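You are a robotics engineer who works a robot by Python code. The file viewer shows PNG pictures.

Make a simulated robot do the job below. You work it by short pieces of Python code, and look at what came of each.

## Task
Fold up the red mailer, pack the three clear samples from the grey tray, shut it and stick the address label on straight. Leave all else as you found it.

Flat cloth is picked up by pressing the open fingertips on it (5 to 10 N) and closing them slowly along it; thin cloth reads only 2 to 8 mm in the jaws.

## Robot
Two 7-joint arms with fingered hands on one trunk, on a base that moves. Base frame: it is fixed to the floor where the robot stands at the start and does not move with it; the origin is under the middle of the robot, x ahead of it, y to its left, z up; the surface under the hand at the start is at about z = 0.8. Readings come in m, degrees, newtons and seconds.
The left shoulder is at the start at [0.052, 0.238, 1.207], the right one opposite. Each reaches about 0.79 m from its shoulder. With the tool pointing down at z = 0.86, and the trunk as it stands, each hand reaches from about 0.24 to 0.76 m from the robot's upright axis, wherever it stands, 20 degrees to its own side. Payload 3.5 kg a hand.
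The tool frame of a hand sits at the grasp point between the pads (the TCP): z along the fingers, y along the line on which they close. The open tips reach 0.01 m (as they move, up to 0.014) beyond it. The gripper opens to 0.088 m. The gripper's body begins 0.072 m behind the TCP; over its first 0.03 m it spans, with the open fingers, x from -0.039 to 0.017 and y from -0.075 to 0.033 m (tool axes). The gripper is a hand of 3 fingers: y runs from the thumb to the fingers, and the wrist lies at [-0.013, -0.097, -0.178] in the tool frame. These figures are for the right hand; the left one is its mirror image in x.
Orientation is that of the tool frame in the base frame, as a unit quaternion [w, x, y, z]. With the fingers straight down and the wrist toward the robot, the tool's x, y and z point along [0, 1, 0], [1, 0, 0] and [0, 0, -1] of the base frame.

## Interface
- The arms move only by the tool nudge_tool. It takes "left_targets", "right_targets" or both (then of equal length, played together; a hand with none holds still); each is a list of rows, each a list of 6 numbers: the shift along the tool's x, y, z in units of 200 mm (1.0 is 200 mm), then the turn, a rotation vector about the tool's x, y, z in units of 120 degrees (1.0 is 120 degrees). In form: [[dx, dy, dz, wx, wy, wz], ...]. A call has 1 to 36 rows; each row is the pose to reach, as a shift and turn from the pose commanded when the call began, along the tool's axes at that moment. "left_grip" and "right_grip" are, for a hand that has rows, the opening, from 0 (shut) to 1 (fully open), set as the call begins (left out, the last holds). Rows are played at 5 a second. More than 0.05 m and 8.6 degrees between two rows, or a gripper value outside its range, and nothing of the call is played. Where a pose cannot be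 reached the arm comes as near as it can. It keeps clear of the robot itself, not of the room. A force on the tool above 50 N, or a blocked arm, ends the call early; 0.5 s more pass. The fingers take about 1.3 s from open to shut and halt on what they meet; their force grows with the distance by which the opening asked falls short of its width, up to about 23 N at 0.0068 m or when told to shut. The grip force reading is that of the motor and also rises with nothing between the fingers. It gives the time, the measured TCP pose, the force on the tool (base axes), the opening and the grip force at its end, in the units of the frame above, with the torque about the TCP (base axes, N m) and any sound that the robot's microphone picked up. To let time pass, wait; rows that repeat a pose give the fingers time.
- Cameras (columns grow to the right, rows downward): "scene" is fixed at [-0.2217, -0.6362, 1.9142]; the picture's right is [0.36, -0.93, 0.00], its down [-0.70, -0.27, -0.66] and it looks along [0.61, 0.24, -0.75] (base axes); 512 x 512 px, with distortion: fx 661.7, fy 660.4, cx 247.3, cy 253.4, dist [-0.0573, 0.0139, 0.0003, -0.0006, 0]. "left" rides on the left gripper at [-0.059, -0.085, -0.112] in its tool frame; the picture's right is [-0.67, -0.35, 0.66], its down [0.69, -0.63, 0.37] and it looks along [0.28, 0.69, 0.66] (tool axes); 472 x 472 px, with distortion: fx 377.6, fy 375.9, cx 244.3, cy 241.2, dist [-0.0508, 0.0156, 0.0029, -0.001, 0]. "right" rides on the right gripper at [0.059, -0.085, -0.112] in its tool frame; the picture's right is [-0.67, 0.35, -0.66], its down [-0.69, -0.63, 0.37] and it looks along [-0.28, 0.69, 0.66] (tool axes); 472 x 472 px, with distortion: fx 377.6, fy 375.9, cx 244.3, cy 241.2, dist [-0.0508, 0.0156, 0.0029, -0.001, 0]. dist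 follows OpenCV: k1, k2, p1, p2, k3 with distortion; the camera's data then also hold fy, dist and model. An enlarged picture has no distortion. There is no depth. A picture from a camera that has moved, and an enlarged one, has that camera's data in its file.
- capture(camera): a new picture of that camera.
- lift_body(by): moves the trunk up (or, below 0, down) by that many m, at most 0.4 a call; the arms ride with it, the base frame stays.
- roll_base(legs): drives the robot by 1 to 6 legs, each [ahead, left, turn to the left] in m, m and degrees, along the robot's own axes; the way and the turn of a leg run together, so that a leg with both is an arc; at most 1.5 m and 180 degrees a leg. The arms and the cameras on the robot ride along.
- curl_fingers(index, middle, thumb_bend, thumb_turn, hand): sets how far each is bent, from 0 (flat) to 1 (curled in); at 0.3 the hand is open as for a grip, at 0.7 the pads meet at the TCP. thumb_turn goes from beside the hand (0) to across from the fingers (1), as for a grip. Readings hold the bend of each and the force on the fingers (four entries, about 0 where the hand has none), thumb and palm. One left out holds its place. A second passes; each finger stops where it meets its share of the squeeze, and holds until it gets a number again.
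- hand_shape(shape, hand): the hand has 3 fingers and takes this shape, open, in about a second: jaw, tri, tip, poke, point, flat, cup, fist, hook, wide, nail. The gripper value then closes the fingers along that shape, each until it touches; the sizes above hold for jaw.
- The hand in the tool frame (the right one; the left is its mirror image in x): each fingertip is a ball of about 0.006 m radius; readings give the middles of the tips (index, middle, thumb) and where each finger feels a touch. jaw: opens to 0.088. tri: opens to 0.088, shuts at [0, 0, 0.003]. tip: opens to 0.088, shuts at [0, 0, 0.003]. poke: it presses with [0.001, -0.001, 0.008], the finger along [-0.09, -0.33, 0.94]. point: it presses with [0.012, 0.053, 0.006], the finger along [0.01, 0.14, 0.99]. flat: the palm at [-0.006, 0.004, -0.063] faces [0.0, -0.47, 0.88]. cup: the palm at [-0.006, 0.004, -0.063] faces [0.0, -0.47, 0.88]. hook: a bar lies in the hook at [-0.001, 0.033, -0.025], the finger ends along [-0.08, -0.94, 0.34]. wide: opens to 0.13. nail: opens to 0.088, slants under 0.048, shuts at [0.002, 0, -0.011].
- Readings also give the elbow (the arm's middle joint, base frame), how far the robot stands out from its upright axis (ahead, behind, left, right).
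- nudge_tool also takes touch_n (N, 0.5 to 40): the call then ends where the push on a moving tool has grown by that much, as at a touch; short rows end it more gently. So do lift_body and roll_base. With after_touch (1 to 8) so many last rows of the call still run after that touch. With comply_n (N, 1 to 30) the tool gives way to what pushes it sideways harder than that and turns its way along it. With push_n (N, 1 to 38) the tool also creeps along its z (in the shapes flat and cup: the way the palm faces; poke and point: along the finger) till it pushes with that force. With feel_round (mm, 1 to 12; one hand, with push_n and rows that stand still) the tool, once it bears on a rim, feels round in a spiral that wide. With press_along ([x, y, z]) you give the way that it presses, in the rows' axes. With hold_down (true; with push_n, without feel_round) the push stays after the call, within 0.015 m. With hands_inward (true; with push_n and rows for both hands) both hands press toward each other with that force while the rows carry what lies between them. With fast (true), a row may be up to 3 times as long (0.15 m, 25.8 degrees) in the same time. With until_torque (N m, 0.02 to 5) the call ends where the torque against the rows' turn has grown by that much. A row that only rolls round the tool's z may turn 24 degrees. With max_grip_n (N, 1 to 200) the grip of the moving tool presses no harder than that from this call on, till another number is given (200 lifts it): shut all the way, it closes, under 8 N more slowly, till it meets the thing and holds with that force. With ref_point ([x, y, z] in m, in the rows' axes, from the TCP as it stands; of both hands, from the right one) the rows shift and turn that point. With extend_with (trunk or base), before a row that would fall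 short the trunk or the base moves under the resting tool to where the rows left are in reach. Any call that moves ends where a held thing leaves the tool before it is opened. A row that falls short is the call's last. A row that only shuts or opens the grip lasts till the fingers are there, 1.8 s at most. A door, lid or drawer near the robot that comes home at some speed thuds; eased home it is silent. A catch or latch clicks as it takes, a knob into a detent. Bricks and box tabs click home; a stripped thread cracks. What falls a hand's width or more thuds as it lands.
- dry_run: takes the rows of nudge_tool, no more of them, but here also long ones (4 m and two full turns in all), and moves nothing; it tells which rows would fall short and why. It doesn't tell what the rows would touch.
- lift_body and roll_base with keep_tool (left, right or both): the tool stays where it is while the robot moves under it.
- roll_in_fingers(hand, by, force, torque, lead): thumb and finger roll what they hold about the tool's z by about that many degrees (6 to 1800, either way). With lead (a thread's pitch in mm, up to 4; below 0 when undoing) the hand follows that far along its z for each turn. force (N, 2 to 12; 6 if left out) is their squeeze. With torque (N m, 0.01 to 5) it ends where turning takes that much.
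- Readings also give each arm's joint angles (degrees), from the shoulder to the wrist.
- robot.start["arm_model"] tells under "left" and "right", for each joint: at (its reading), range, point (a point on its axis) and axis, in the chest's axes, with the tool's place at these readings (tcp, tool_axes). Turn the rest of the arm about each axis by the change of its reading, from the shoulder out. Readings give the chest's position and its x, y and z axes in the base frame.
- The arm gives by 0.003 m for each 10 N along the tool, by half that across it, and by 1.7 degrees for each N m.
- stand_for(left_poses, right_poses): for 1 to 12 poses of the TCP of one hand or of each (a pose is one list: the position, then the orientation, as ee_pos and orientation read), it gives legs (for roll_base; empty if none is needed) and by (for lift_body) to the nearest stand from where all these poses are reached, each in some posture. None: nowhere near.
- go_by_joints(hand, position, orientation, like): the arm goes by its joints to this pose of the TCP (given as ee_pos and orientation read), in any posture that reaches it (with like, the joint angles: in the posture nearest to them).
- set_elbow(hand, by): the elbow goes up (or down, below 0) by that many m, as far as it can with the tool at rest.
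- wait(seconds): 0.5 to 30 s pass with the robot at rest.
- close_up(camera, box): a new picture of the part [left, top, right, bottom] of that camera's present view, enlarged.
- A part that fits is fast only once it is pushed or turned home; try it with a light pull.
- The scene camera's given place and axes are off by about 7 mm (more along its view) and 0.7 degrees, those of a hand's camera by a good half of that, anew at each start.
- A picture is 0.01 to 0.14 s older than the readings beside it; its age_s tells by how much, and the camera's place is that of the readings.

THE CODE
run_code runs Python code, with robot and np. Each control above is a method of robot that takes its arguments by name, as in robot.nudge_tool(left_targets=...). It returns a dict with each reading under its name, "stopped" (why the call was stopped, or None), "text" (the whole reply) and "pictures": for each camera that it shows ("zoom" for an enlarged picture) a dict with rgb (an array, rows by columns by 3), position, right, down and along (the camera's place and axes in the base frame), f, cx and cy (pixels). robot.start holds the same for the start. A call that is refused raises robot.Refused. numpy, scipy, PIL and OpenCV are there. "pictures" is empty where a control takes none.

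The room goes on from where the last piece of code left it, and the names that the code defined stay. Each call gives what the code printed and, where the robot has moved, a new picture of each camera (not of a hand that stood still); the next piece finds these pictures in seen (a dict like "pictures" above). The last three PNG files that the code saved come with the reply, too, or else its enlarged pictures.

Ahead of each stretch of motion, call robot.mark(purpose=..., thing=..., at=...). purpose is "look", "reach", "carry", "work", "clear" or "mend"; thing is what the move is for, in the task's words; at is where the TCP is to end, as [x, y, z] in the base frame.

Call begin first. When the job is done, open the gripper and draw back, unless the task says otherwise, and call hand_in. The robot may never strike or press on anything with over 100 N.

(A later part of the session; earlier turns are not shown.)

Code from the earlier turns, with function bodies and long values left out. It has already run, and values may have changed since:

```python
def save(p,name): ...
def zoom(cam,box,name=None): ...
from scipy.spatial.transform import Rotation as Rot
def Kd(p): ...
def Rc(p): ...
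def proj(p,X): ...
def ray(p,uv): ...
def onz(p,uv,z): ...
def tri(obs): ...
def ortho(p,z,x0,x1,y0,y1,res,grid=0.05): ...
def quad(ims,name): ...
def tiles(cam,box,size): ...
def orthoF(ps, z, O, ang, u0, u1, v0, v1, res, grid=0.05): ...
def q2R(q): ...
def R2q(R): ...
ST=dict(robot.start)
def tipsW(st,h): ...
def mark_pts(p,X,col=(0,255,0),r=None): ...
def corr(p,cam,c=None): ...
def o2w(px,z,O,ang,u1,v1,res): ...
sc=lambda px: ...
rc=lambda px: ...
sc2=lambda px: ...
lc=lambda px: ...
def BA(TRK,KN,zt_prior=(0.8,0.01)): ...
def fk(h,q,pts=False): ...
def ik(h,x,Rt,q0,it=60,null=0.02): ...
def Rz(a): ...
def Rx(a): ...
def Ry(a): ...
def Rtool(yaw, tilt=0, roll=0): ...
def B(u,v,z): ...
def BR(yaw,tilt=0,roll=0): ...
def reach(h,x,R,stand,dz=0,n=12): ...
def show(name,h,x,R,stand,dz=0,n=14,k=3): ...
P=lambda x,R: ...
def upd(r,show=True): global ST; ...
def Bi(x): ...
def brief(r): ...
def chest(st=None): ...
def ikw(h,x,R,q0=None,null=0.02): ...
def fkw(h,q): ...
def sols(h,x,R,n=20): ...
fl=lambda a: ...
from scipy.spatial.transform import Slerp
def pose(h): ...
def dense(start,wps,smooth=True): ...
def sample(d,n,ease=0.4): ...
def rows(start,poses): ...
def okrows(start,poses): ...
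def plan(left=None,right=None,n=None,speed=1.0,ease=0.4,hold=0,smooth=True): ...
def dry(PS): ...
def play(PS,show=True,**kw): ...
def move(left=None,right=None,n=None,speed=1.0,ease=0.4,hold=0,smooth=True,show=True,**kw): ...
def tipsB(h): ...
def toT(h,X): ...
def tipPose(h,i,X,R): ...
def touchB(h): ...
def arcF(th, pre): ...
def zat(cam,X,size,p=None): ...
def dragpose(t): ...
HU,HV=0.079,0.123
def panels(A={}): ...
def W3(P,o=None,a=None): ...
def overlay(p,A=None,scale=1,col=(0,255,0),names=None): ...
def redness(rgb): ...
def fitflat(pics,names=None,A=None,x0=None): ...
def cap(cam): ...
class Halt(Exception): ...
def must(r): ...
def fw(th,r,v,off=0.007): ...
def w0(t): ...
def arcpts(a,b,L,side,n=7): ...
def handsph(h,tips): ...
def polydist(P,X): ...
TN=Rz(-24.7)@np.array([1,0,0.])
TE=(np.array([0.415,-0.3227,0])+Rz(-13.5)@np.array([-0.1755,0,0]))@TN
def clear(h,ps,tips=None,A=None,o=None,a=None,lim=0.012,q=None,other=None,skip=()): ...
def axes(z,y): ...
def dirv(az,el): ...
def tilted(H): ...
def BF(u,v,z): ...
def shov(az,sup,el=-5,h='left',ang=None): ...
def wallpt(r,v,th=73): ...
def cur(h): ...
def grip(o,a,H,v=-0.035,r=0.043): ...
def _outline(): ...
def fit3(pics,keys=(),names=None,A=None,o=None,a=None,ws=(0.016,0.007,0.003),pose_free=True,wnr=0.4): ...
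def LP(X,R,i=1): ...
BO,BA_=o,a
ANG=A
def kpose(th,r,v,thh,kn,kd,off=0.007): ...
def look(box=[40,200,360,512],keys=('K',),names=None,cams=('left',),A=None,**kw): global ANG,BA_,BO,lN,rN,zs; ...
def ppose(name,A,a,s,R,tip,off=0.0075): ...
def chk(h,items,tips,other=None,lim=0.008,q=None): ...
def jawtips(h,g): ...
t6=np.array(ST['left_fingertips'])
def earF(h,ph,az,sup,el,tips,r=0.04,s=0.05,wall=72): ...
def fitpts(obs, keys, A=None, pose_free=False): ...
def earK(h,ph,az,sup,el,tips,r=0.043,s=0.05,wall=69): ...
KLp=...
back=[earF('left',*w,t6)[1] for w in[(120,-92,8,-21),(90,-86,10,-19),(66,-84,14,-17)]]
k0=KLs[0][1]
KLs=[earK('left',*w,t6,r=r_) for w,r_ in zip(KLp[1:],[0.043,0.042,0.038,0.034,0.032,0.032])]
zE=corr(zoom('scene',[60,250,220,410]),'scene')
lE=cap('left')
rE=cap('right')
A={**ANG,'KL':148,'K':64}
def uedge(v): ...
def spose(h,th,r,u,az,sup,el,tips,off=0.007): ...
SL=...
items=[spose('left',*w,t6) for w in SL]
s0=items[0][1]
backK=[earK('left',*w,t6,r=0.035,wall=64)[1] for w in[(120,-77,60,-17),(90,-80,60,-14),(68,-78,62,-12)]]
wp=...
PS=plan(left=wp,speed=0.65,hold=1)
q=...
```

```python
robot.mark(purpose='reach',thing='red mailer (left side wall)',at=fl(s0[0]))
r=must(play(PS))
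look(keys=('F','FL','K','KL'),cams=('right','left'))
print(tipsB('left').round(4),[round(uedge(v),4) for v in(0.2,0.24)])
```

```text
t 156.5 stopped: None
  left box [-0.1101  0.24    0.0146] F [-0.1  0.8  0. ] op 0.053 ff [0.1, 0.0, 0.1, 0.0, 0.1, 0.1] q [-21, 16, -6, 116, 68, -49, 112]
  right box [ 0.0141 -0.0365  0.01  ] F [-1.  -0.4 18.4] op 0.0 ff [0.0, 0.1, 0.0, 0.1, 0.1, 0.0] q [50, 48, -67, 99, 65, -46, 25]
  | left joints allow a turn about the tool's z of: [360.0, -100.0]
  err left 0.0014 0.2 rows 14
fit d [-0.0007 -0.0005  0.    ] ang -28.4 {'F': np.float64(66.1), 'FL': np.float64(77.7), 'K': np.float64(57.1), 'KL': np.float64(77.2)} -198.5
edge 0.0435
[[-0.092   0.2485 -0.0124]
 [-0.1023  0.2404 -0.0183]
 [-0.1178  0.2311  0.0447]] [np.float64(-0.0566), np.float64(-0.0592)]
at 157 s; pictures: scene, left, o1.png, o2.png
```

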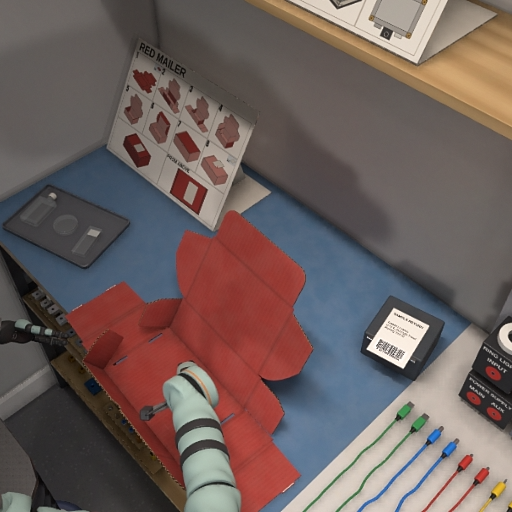

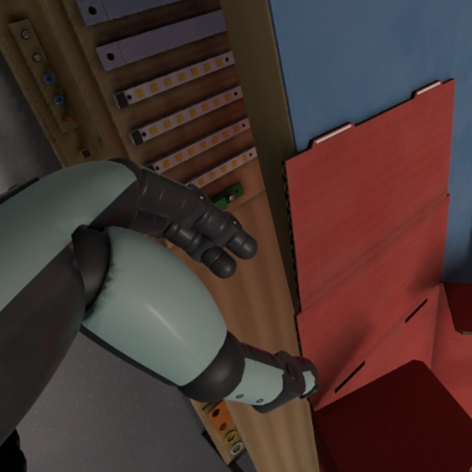

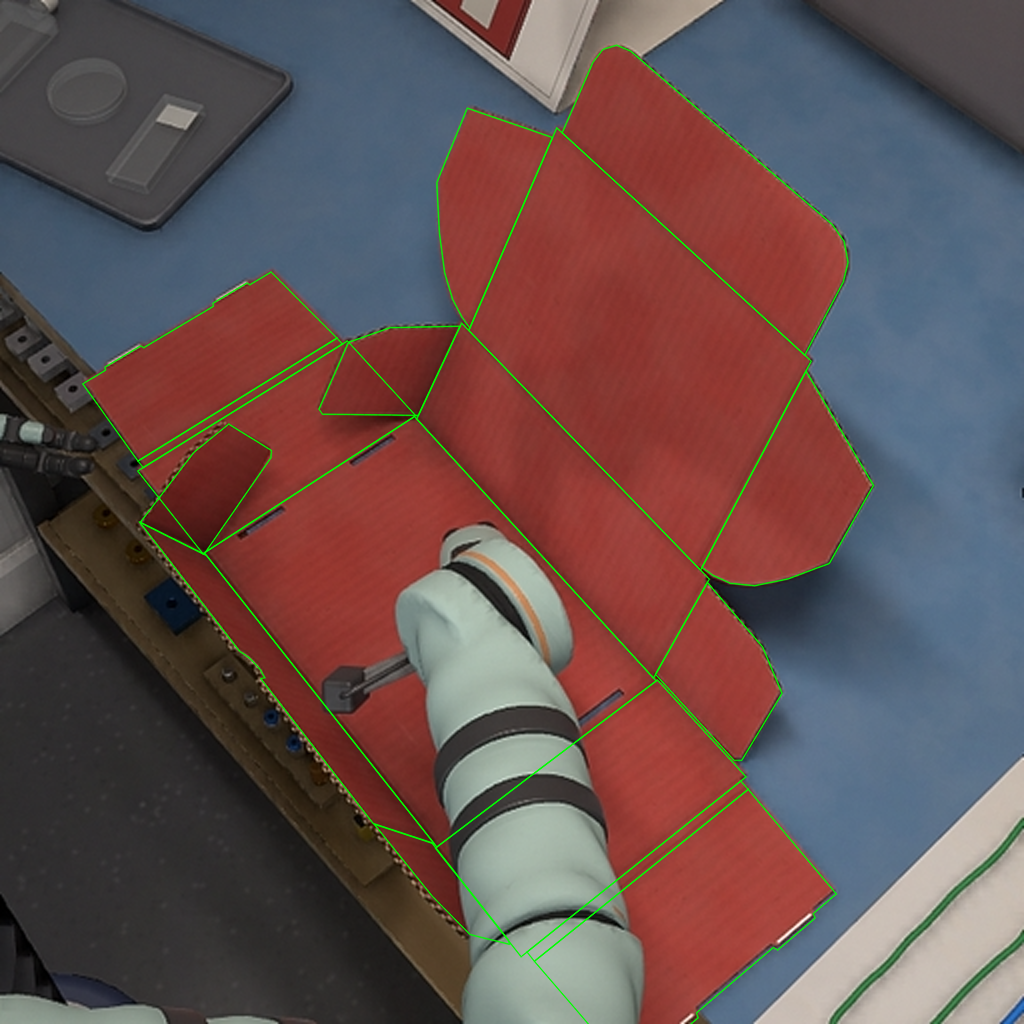

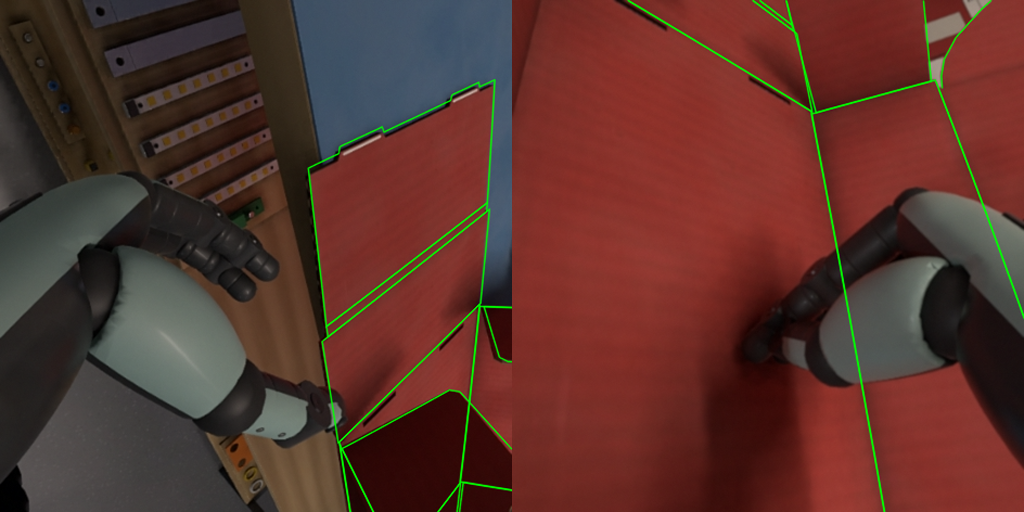

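```python
t6=np.array(ST['left_fingertips'])
SL=[(-3.2,0.117,-0.068,-50,65,2),(7,0.117,-0.0675,-50,65,4),(14,0.122,-0.056,-58,58,6),(25,0.128,-0.045,-70,42,6),(42,0.132,-0.04,-82,18,2),(65,0.133,-0.038,-86,8,-4),(92,0.133,-0.036,-88,4,-8)]
items=[spose('left',*w,t6) for w in SL]
chk('left',items[3:],t6)
robot.mark(purpose='reach',thing='red mailer (left side wall)',at=fl(items[0][1][0]))
r=must(move(left=[items[0][1]],n=4,hold=1))
print(tipsB('left').round(4))
robot.mark(purpose='work',thing='red mailer (crease the left side wall)',at=fl(items[-1][1][0]))
r=must(move(left=[w[1] for w in items[1:4]],speed=0.45,hold=1))
```

```text
25 [-0.073  0.238  0.066] [-10  28  -9 109  95 -42  75] 0.0 {'indextip-IL': 0, 'middletip-IL': 8}
42 [-0.072  0.225  0.089] [ -7  25  -5 106 112 -49  40] 0.0 {'indextip-IL': 0}
65 [-0.071  0.187  0.118] [ -5  24  -8 111 104 -48  38] 0.0 {'indextip-IL': 0, 'middletip-IL': 7}
92 [-0.069  0.128  0.132] [ -1  21 -15 115  88 -45  44] 0.0 {'indextip-IL': -5, 'middletip-IL': -2}
t 157.6 stopped: None
  left box [-0.0834  0.2298  0.0145] F [ 0.2 -0.1  0.3] op 0.053 ff [0.0, 0.1, 0.0, 0.0, 0.1, 0.0] q [-16, 14, -6, 113, 64, -50, 116]
  right box [ 0.0147 -0.0359  0.01  ] F [-1.6 -0.3 20.2] op 0.0 ff [0.0, 0.1, 0.0, 0.1, 0.0, 0.0] q [50, 48, -67, 99, 65, -46, 25]
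  | left joints allow a turn about the tool's z of: [360.0, -100.0]
  err left 0.0022 0.3 rows 5
[[-0.0665  0.2379 -0.0124]
 [-0.0767  0.2297 -0.0184]
 [-0.0922  0.2201  0.0446]]
t 160.5 stopped: None
  left box [-0.073   0.2381  0.0666] F [-0.6 -0.6 -0.4] op 0.0521 ff [1.0, 0.1, 0.1, 0.0, 0.1, 0.1] q [-11, 25, -6, 109, 95, -46, 75]
  right box [ 0.0147 -0.0359  0.0099] F [-0.6  0.7 20.6] op 0.0 ff [0.0, 0.1, 0.1, 0.0, 0.1, 0.0] q [50, 48, -67, 99, 65, -47, 26]
  | left_touch: [[-0.0068, 0.0295, 0.006], -, -]
  | left joints allow a turn about the tool's z of: [110.0, -110.0]
  err left 0.0007 0.1 rows 12
at 160 s; pictures: scene, left
```

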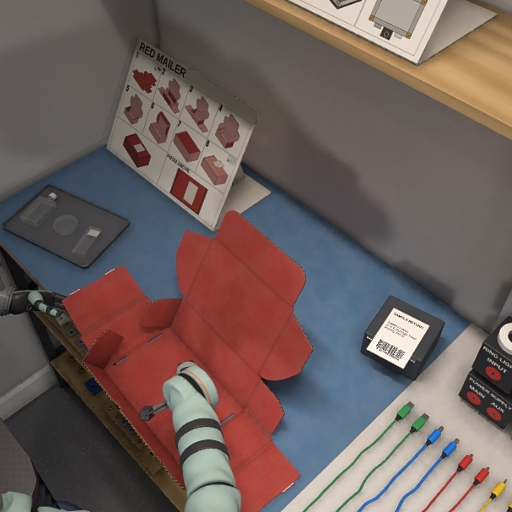

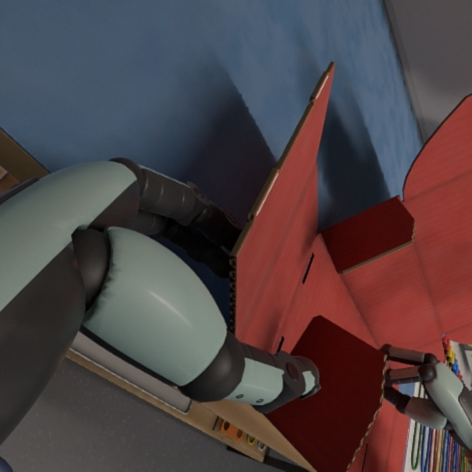

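```python
r=must(move(left=[w[1] for w in items[4:]],speed=0.6,hold=2))
look(box=[40,220,300,480],keys=('OL','SL','FL','KL','F','K'),cams=('left','right'),A={'OL':86,'SL':10,'FL':88,'KL':88},pose_free=False)
```

```text
t 164.5 stopped: None
  left box [-0.0687  0.1272  0.1325] F [-0.4  1.7  0.6] op 0.0525 ff [0.1, 1.3, 0.1, 0.0, 0.1, 0.1] q [-2, 15, -11, 116, 88, -52, 44]
  right box [ 0.0147 -0.036   0.0099] F [ 0.4  0.8 20.3] op 0.0 ff [0.0, 0.1, 0.0, 0.1, 0.0, 0.0] q [50, 48, -67, 99, 65, -47, 26]
  | left_mean force: [0.18, 0.88, 0.2]
  | left_touch: [-, [0.0127, 0.0317, 0.0102], -]
  | right_mean force: [0.04, 0.92, 19.72]
  | left joints allow a turn about the tool's z of: [100.0, -140.0]
  err left 0.0013 0.2 rows 14
fit d [0. 0. 0.] ang -28.4 {'OL': np.float64(89.9), 'SL': np.float64(10.2), 'FL': np.float64(72.0), 'KL': np.float64(88.7), 'F': np.float64(66.3), 'K': np.float64(56.9)} -225.3
edge 0.0435
at 165 s; pictures: scene, left, o1.png, o2.png
```

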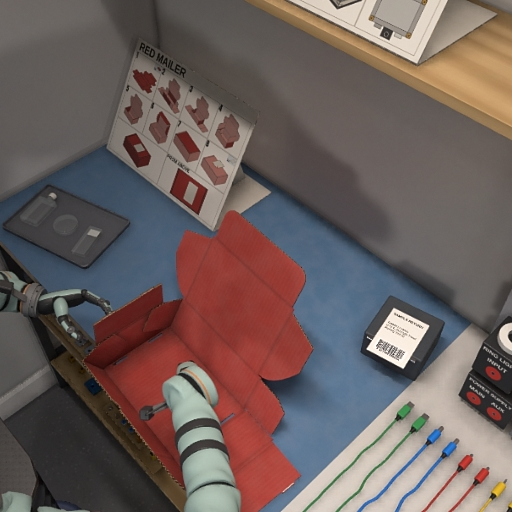

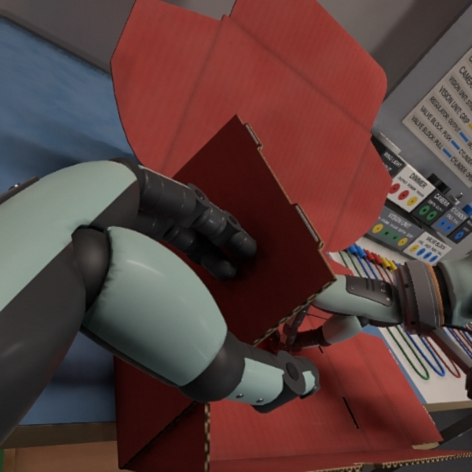

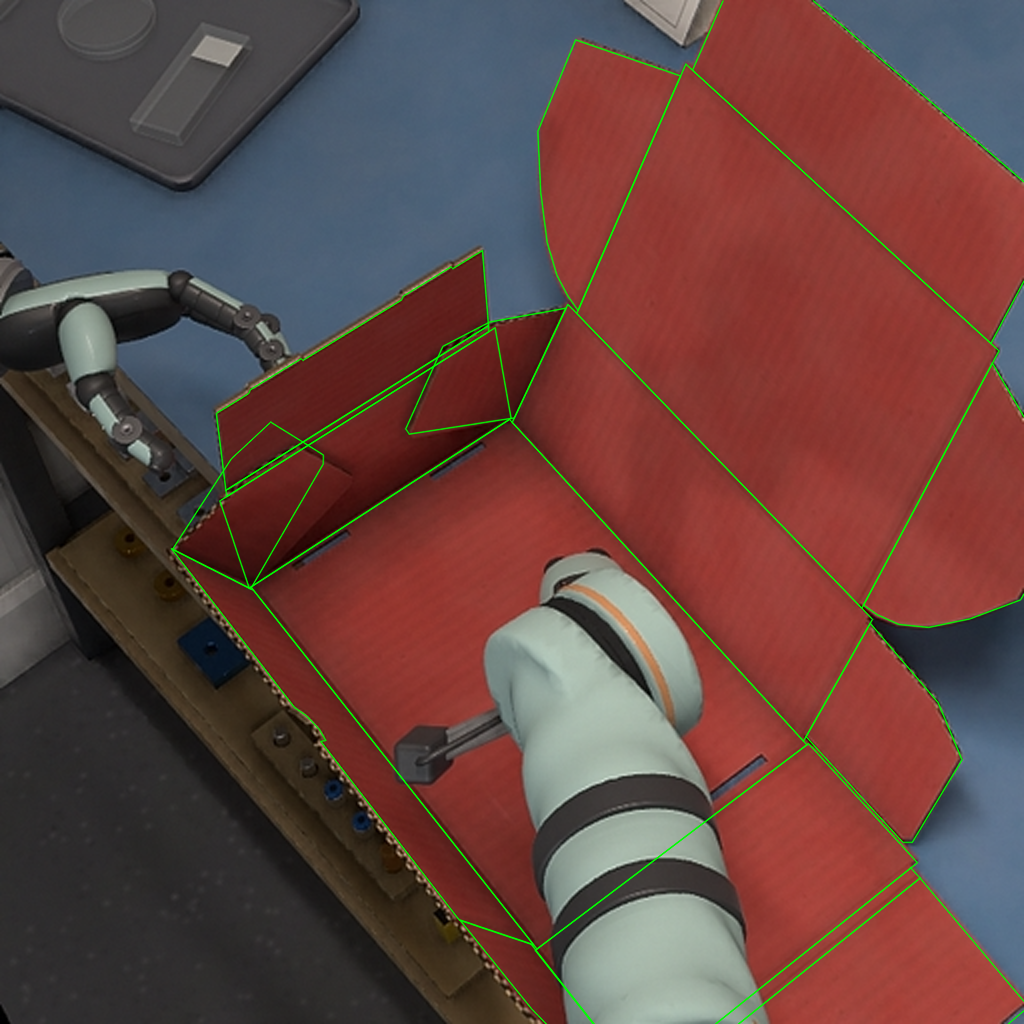

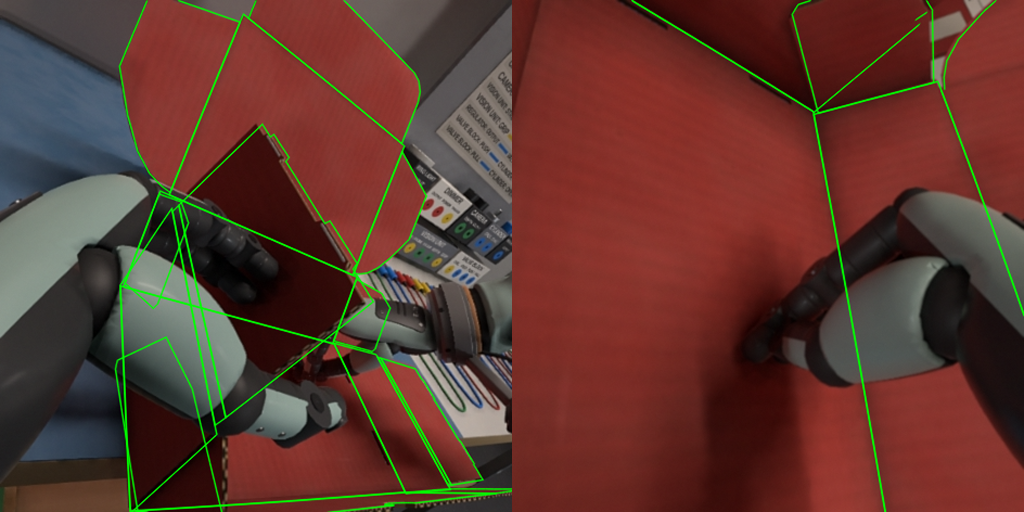

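```python
ANG.update({'FL':78,'KL':77,'OL':38,'SL':3})
back=[spose('left',*w,t6)[1] for w in[(65,0.133,-0.04,-86,8,-4),(44,0.134,-0.042,-84,12,0),(30,0.14,-0.05,-82,12,0)]]
robot.mark(purpose='clear',thing='red mailer (left side wall)',at=fl(back[-1][0]))
r=must(move(left=back,speed=0.8,hold=1,show=False))
look(box=[40,220,300,480],keys=('OL','SL','FL','KL','F','K'),cams=('left','right'),pose_free=False)
t1=jawtips('left',1)
def straddle(du=0,dz=0,v=0.025,yaw=-12,tilt=-15):
    R=BR(yaw,tilt);return (B(-0.012+du,v,0.0095+dz)-R@((t1[0]+t1[1])/2),R)
print(clear('left',straddle(),t1,{**ANG,'F':90},lim=0.01,other=('right',pose('right'),None)))
p,R=pose('left');hov=straddle(-0.018,0.085)
wl=[(p+Rz(BA_)@np.array([-0.045,0.015,0.012]),R),(B(-0.135,0.20,0.135),Slerp([0,1],Rot.from_matrix([R,hov[1]]))(0.45).as_matrix()),hov]
pr,Rr=pose('right');p1=B(0.016,-0.036,0.018);p2=B(0.076,-0.03,0.018)
PS=plan(left=wl,speed=0.9,hold=1);q=np.array(ST['left_joint angles'])
for ps in PS['left'][::2]:
    q,e=ikw('left',*ps,q);print(Bi(ps[0]).round(3),q.round(),round(e,3),clear('left',ps,t1,lim=0.008,q=q))
dry(PS);print(clear('right',(p2,Rr),lim=0.004,o=B(0.022,0,0)))
```

```text
fit d [0. 0. 0.] ang -28.4 {'OL': np.float64(39.0), 'SL': np.float64(5.7), 'FL': np.float64(76.9), 'KL': np.float64(76.9), 'F': np.float64(66.1), 'K': np.float64(56.9)} -195.4
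edge 0.0435
{'indextip-base': 2, 'middletip-base': 1, 'thumb-F': 0, 'indextip-table': 4, 'middletip-table': 3}
[-0.108  0.259  0.072] [-13.  21.   3. 103. 121. -59.  27.] 0.0 {}
[-0.133  0.258  0.087] [-17.  25.   3. 112. 116. -59.  31.] 0.0 {}
[-0.14   0.242  0.109] [-16.  33.  -1. 122. 102. -57.  43.] 0.0 {}
[-0.138  0.219  0.129] [ -9.  42.  -6. 131.  86. -61.  61.] 0.0 {}
[-0.134  0.192  0.135] [  3.  46. -15. 136.  76. -73.  77.] 0.0 {}
[-0.124  0.155  0.134] [ 20.  44. -30. 137.  72. -91.  92.] 0.0 {}
[-0.109  0.112  0.129] [  37.   37.  -44.  131.   74. -108.  104.] 0.0 {}
[-0.092  0.069  0.121] [  50.   28.  -53.  120.   78. -119.  110.] 0.0 {}
[-0.077  0.033  0.11 ] [  57.   19.  -59.  109.   80. -124.  110.] 0.0 {}
dry: every row is in reach
left fingertips at the last pose, as now bent (base frame): [[0.274, -0.208, 0.899], [0.283, -0.197, 0.899], [0.229, -0.163, 0.916]]
{}
at 166 s; pictures: scene, left, o1.png, o2.png
```

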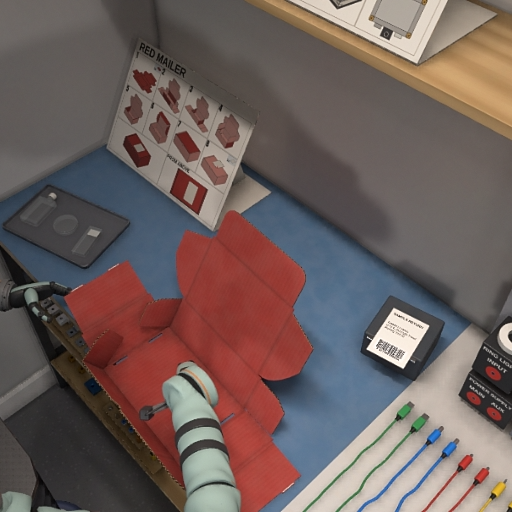

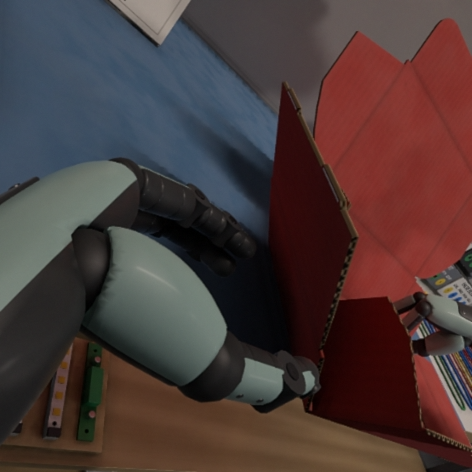

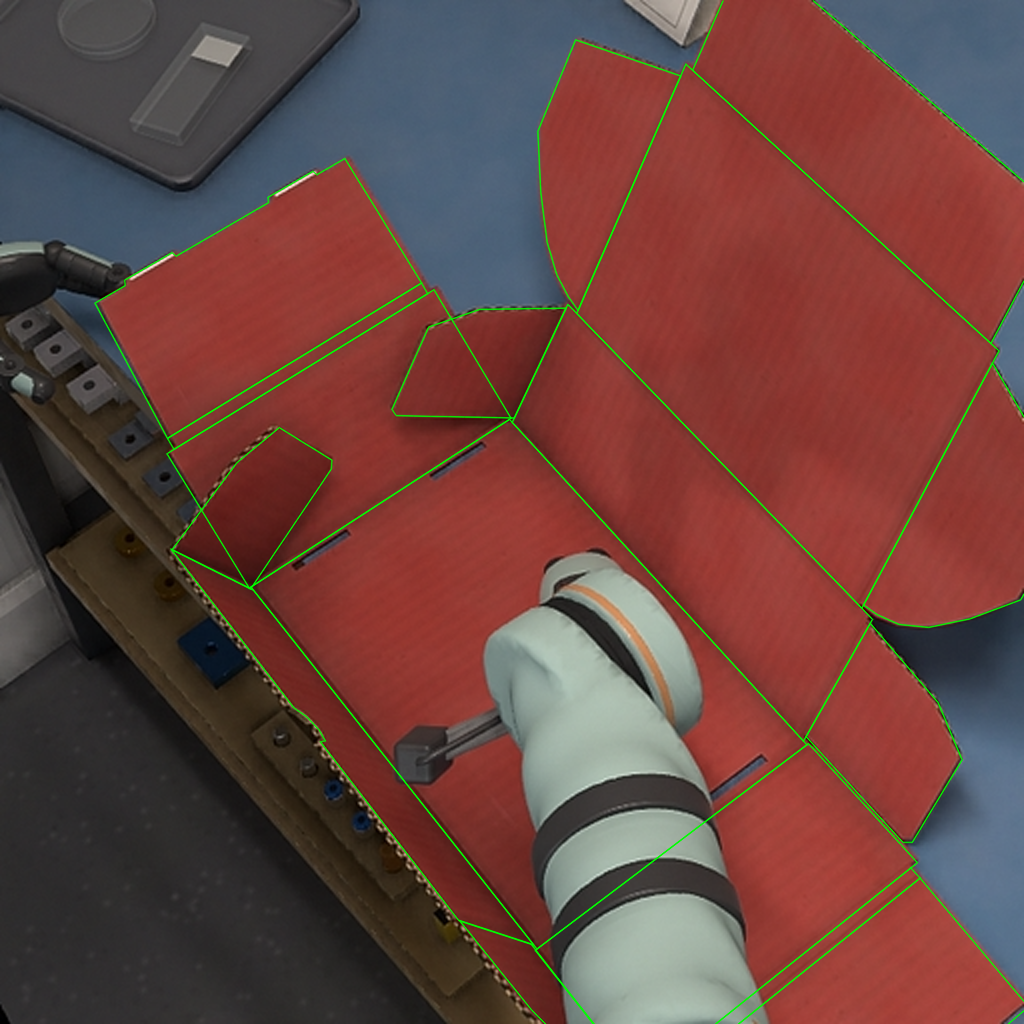

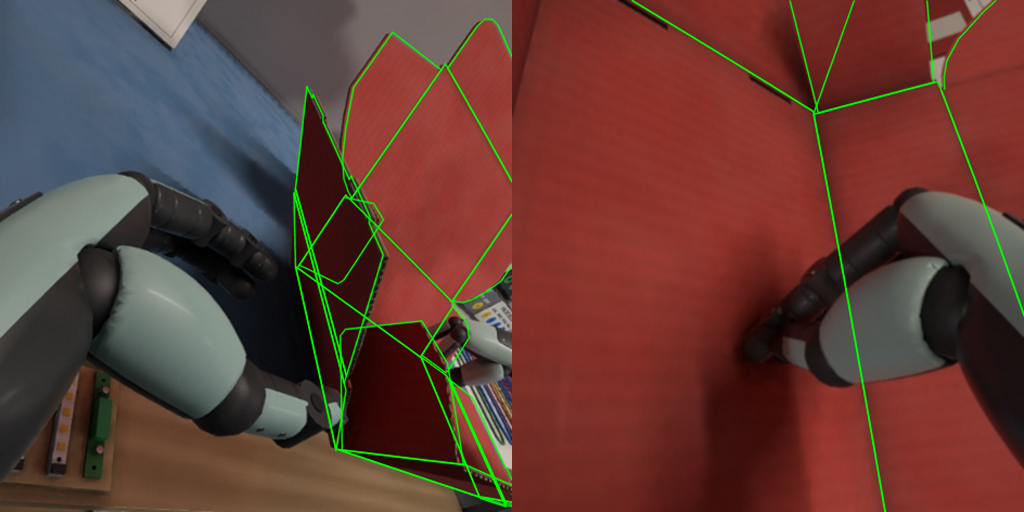

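```python
robot.mark(purpose='work',thing='red mailer (push it onto the table, hold it)',at=fl(p2))
r=must(move(right=[(pr+[0,0,0.015],Rr)],n=2,hold=1,show=False));print(Bi(pose('right')[0]).round(4))
PS=plan(left=wl,right=[(B(0.03,-0.034,0.018),Rr),(B(0.077,-0.03,0.018),Rr),(B(0.068,-0.03,0.017),Rr)],speed=0.9,hold=1)
r=must(play(PS,left_grip=1.0))
r=must(move(right=[cur('right')],n=4,push_n=12,hold_down=True,show=False))
look(box=[50,190,350,490],keys=('K','F'),cams=('left','right'),o=B(0.02,0,0))
```

```text
[ 0.0149 -0.0353  0.0153]
t 171.5 stopped: None
  left box [-0.0798  0.0324  0.1114] F [-0.   0.4 -0.3] op 0.0864 ff [0.0, 0.0, 0.1, 0.0, 0.1, 0.1] q [53, 17, -56, 111, 80, -130, 111]
  right box [ 0.0674 -0.0321  0.0171] F [ 0.1  0.4 -0.5] op 0.0 ff [0.0, 0.1, 0.1, 0.1, 0.1, 0.0] q [56, 45, -68, 88, 76, -46, 16]
  | left joints allow a turn about the tool's z of: [150.0, -40.0]
  | right joints allow a turn about the tool's z of: [60.0, -90.0]
  err left 0.0034 0.5 rows 18
  err right 0.0022 0.4 rows 18
fit d [-0.011  -0.0023  0.    ] ang -26.67 {'K': np.float64(55.7), 'F': np.float64(65.5)} -162.7
edge 0.0524
at 173 s; pictures: scene, right, left, o1.png, o2.png
```

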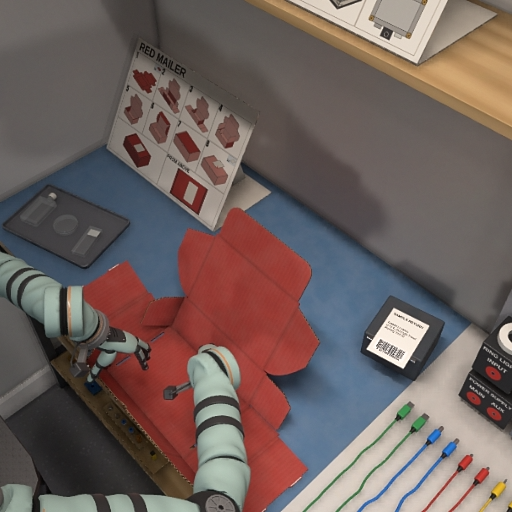

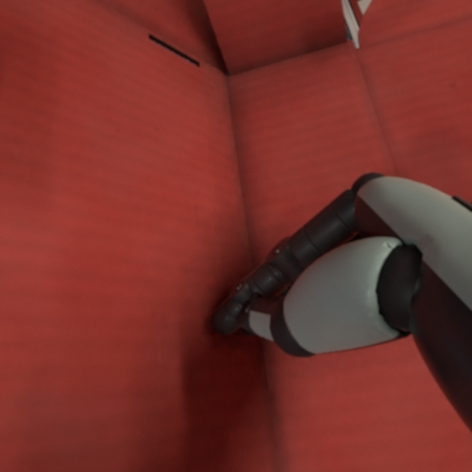

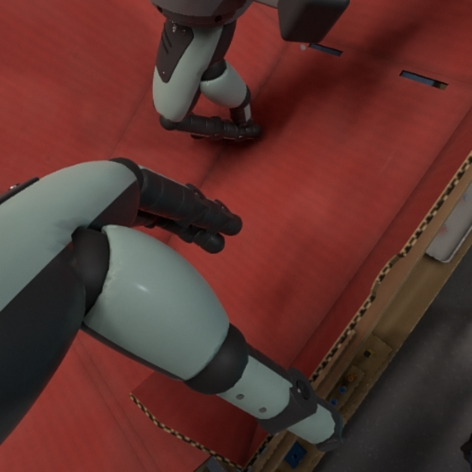

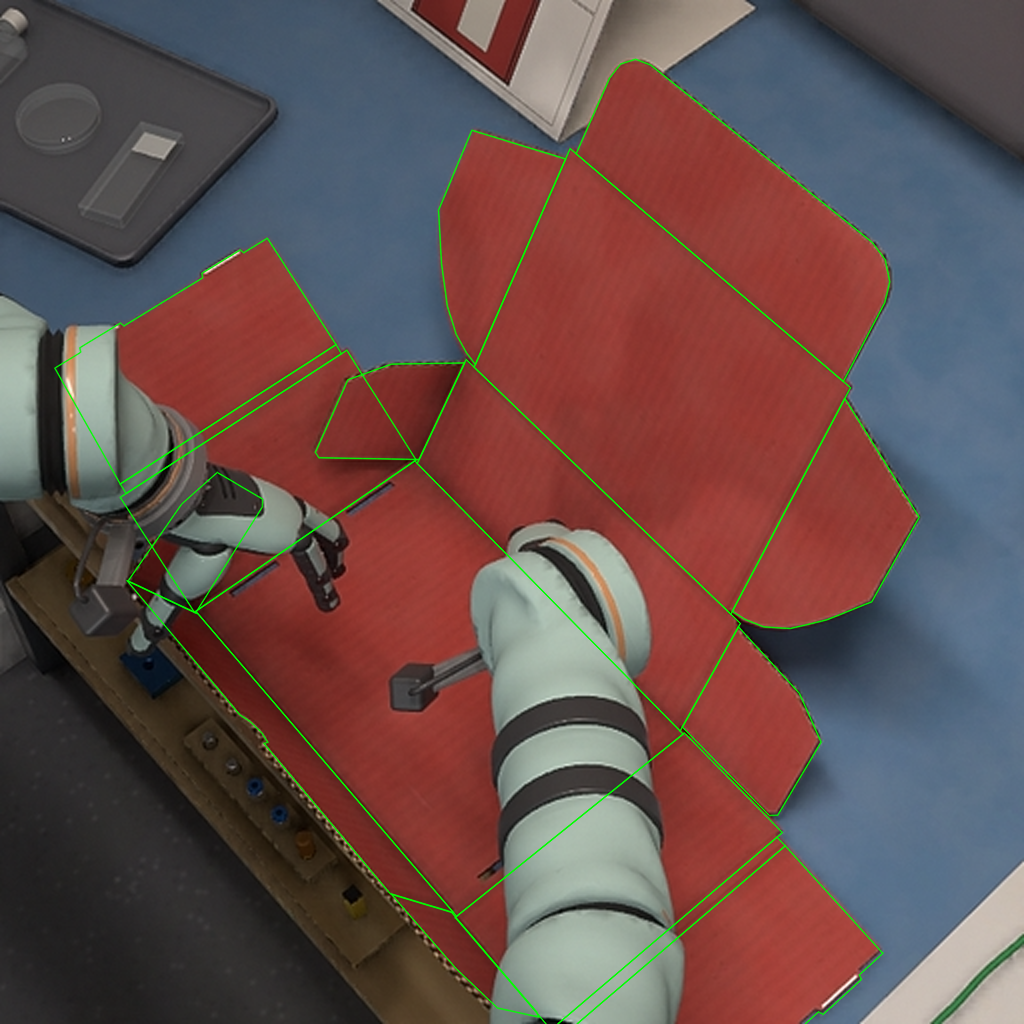

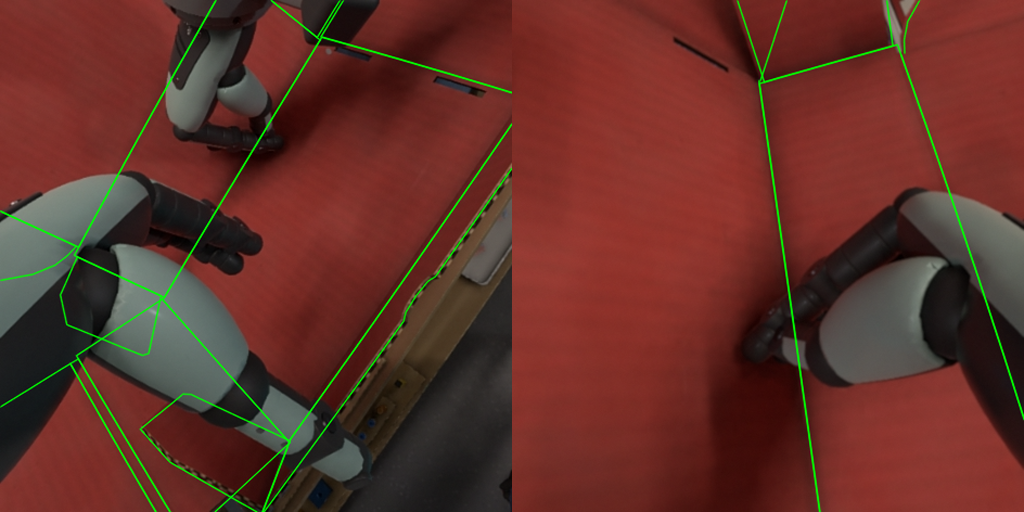

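```python
t1=np.array(ST['left_fingertips'])
wl=[straddle(-0.024,0.06),straddle(-0.022,0.035),straddle(-0.008,0.016),straddle(0,0.007)]
print([clear('left',w,t1,lim=0.006) for w in wl])
robot.mark(purpose='work',thing='red mailer (hold the base, front wall upright)',at=fl(wl[-1][0]))
r=must(move(left=wl,speed=0.4,hold=1))
r=must(move(left=[cur('left')],n=5,push_n=14,hold_down=True,press_along=fl(pose('left')[1].T@np.array([0,0,-1.]))))
print(tipsB('left').round(4))
look(box=[50,190,350,490],keys=('K','F'),cams=('left','right'),A={'F':88})
```

```text
[{}, {}, {'thumb-F': -6, 'thumbtip-F': -3}, {'thumb-F': -3, 'thumbtip-F': -7}]
t 174.4 stopped: None
  left box [-0.061   0.0297  0.0417] F [-10.7   0.9  30.8] op 0.0864 ff [0.0, 0.0, 0.0, 0.0, 33.6, 0.0] q [50, 15, -58, 96, 65, -111, 96]
  right box [ 0.0552 -0.0312  0.009 ] F [ 3.  -0.8 12.9] op 0.0 ff [0.0, 0.1, 0.1, 0.1, 0.0, 0.0] q [55, 43, -68, 86, 75, -44, 14]
  | left_touch: [-, -, [-0.002, -0.0522, -0.0187]]
  | left joints allow a turn about the tool's z of: [140.0, -50.0]
  err left 0.0105 1.5 rows 7
t 175.9 stopped: None
  left box [-0.0572  0.0322  0.0413] F [-2.8  0.8  2.8] op 0.0811 ff [0.1, 0.0, 0.0, 0.1, 4.2, 0.0] q [50, 15, -59, 98, 64, -111, 96]
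  right box [ 0.0579 -0.0305  0.0097] F [-0.4 -1.4 11.3] op 0.0 ff [0.0, 0.0, 0.1, 0.0, 0.1, 0.0] q [55, 44, -68, 86, 74, -44, 15]
  | left_mean force: [-6.67, 3.51, 15.77]
  | left_touch: [-, -, [-0.0013, -0.0283, -0.0309]]
  | right_mean force: [0.96, -2.06, 12.55]
  | left joints allow a turn about the tool's z of: [140.0, -50.0]
  err left 0.0045 1.5 rows 5
[[-0.0119  0.0175  0.0271]
 [-0.0089  0.0314  0.0249]
 [-0.0938  0.0419  0.0476]]
fit d [0.0009 0.0009 0.    ] ang -27.03 {'K': np.float64(55.0), 'F': np.float64(91.7)} -162.1
edge 0.0533
at 176 s; pictures: scene, left, o1.png, o2.png
```

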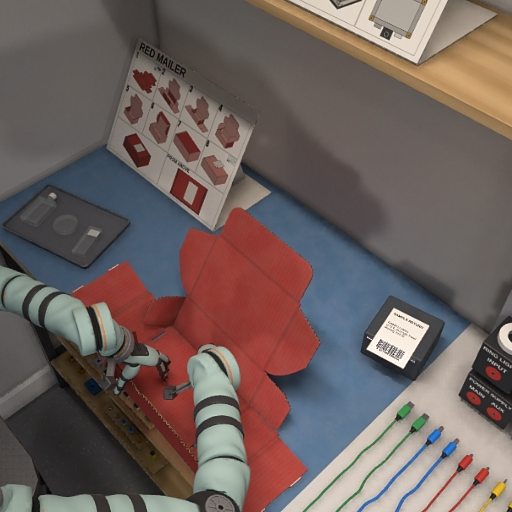

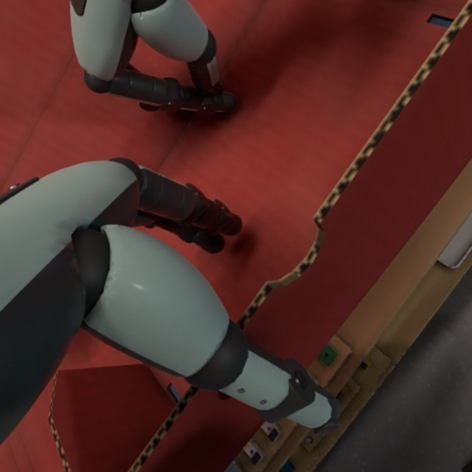

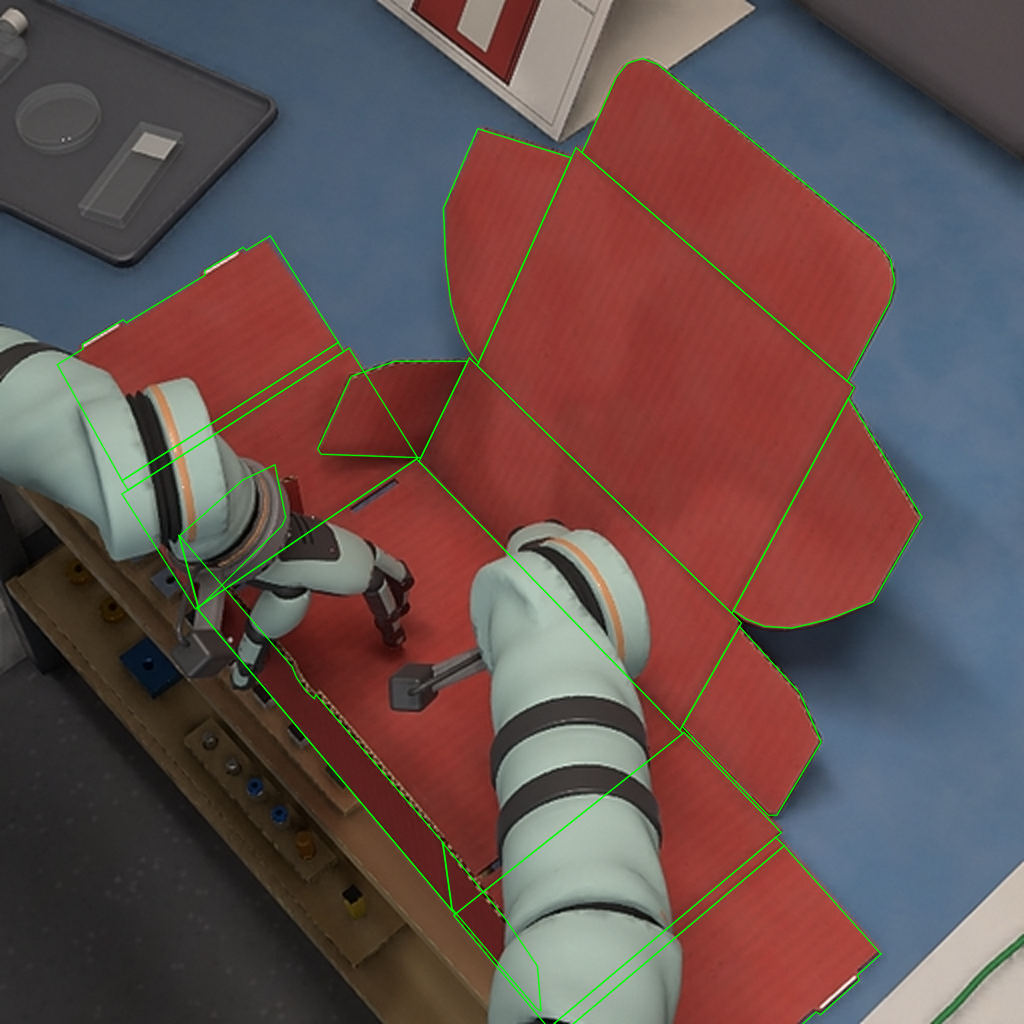

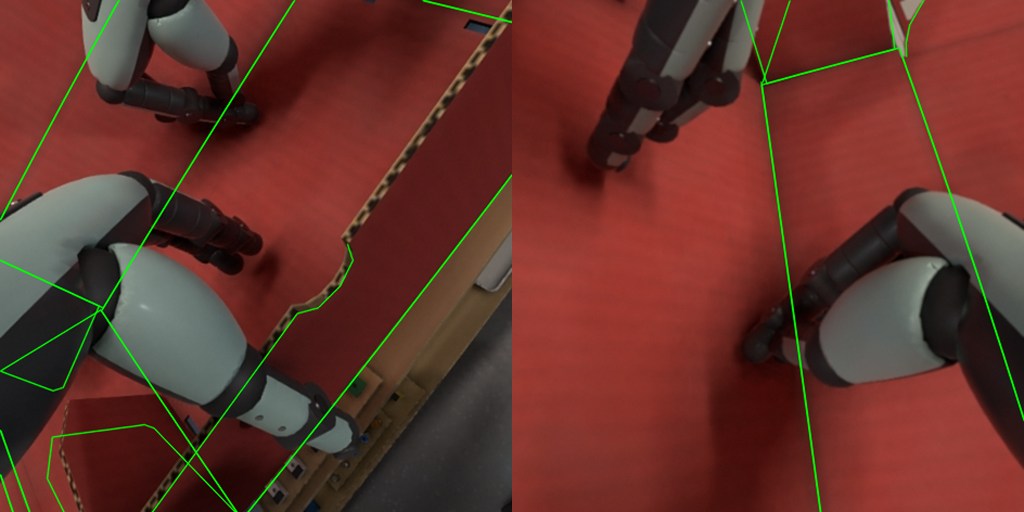

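```python
import inspect
print(ANG,BO,BA_)
print(ST.keys())
look(keys=('F','K','OL','FL','KL'),cams=('left','right'))
```

```text
{'F': np.float64(91.69260220806687), 'K': np.float64(55.00815246671092), 'L': np.float64(2.4032749787498338), 'DL': np.float64(3.3044678219344146), 'FL': np.float64(76.85028860969656), 'KL': np.float64(76.8732408639349), 'OL': np.float64(38.98310654184737), 'SL': np.float64(5.736804812047034)} [ 0.31501499 -0.2555965   0.801     ] -27.02680102649732
dict_keys(['stopped', 'text', 'time_s', 'left_ee_pos', 'left_orientation', 'left_ft_force', 'left_ft_torque', 'left_opening', 'left_gripper_force', 'left_shape', 'left_bend', 'left_finger forces', 'left_fingertips', 'left_joint angles', 'left_elbow', 'right_ee_pos', 'right_orientation', 'right_ft_force', 'right_ft_torque', 'right_opening', 'right_gripper_force', 'right_shape', 'right_bend', 'right_finger forces', 'right_fingertips', 'right_joint angles', 'right_elbow', 'trunk travel left (down, up)', 'robot x, y, heading', 'stands out', 'chest position', 'chest axes', 'pictures', 'arm_model', 'cut short', "left joints allow a turn about the tool's z of", "right joints allow a turn about the tool's z of", 'left_mean force', 'right_mean force', 'right_still pressing with', 'left_touch', 'stopped in row 7 (left hand)', 'stopped in row 6 (left hand)', 'right_touch', 'stopped in row 6 (right hand)', 'stopped in row 3 (right hand)', 'left_still pressing with'])
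fit d [0.0007 0.     0.    ] ang -27.19 {'F': np.float64(90.5), 'K': np.float64(55.4), 'OL': np.float64(34.0), 'FL': np.float64(86.4), 'KL': np.float64(78.0)} -167.4
edge 0.054
at 176 s; pictures: o1.png, o2.png
```

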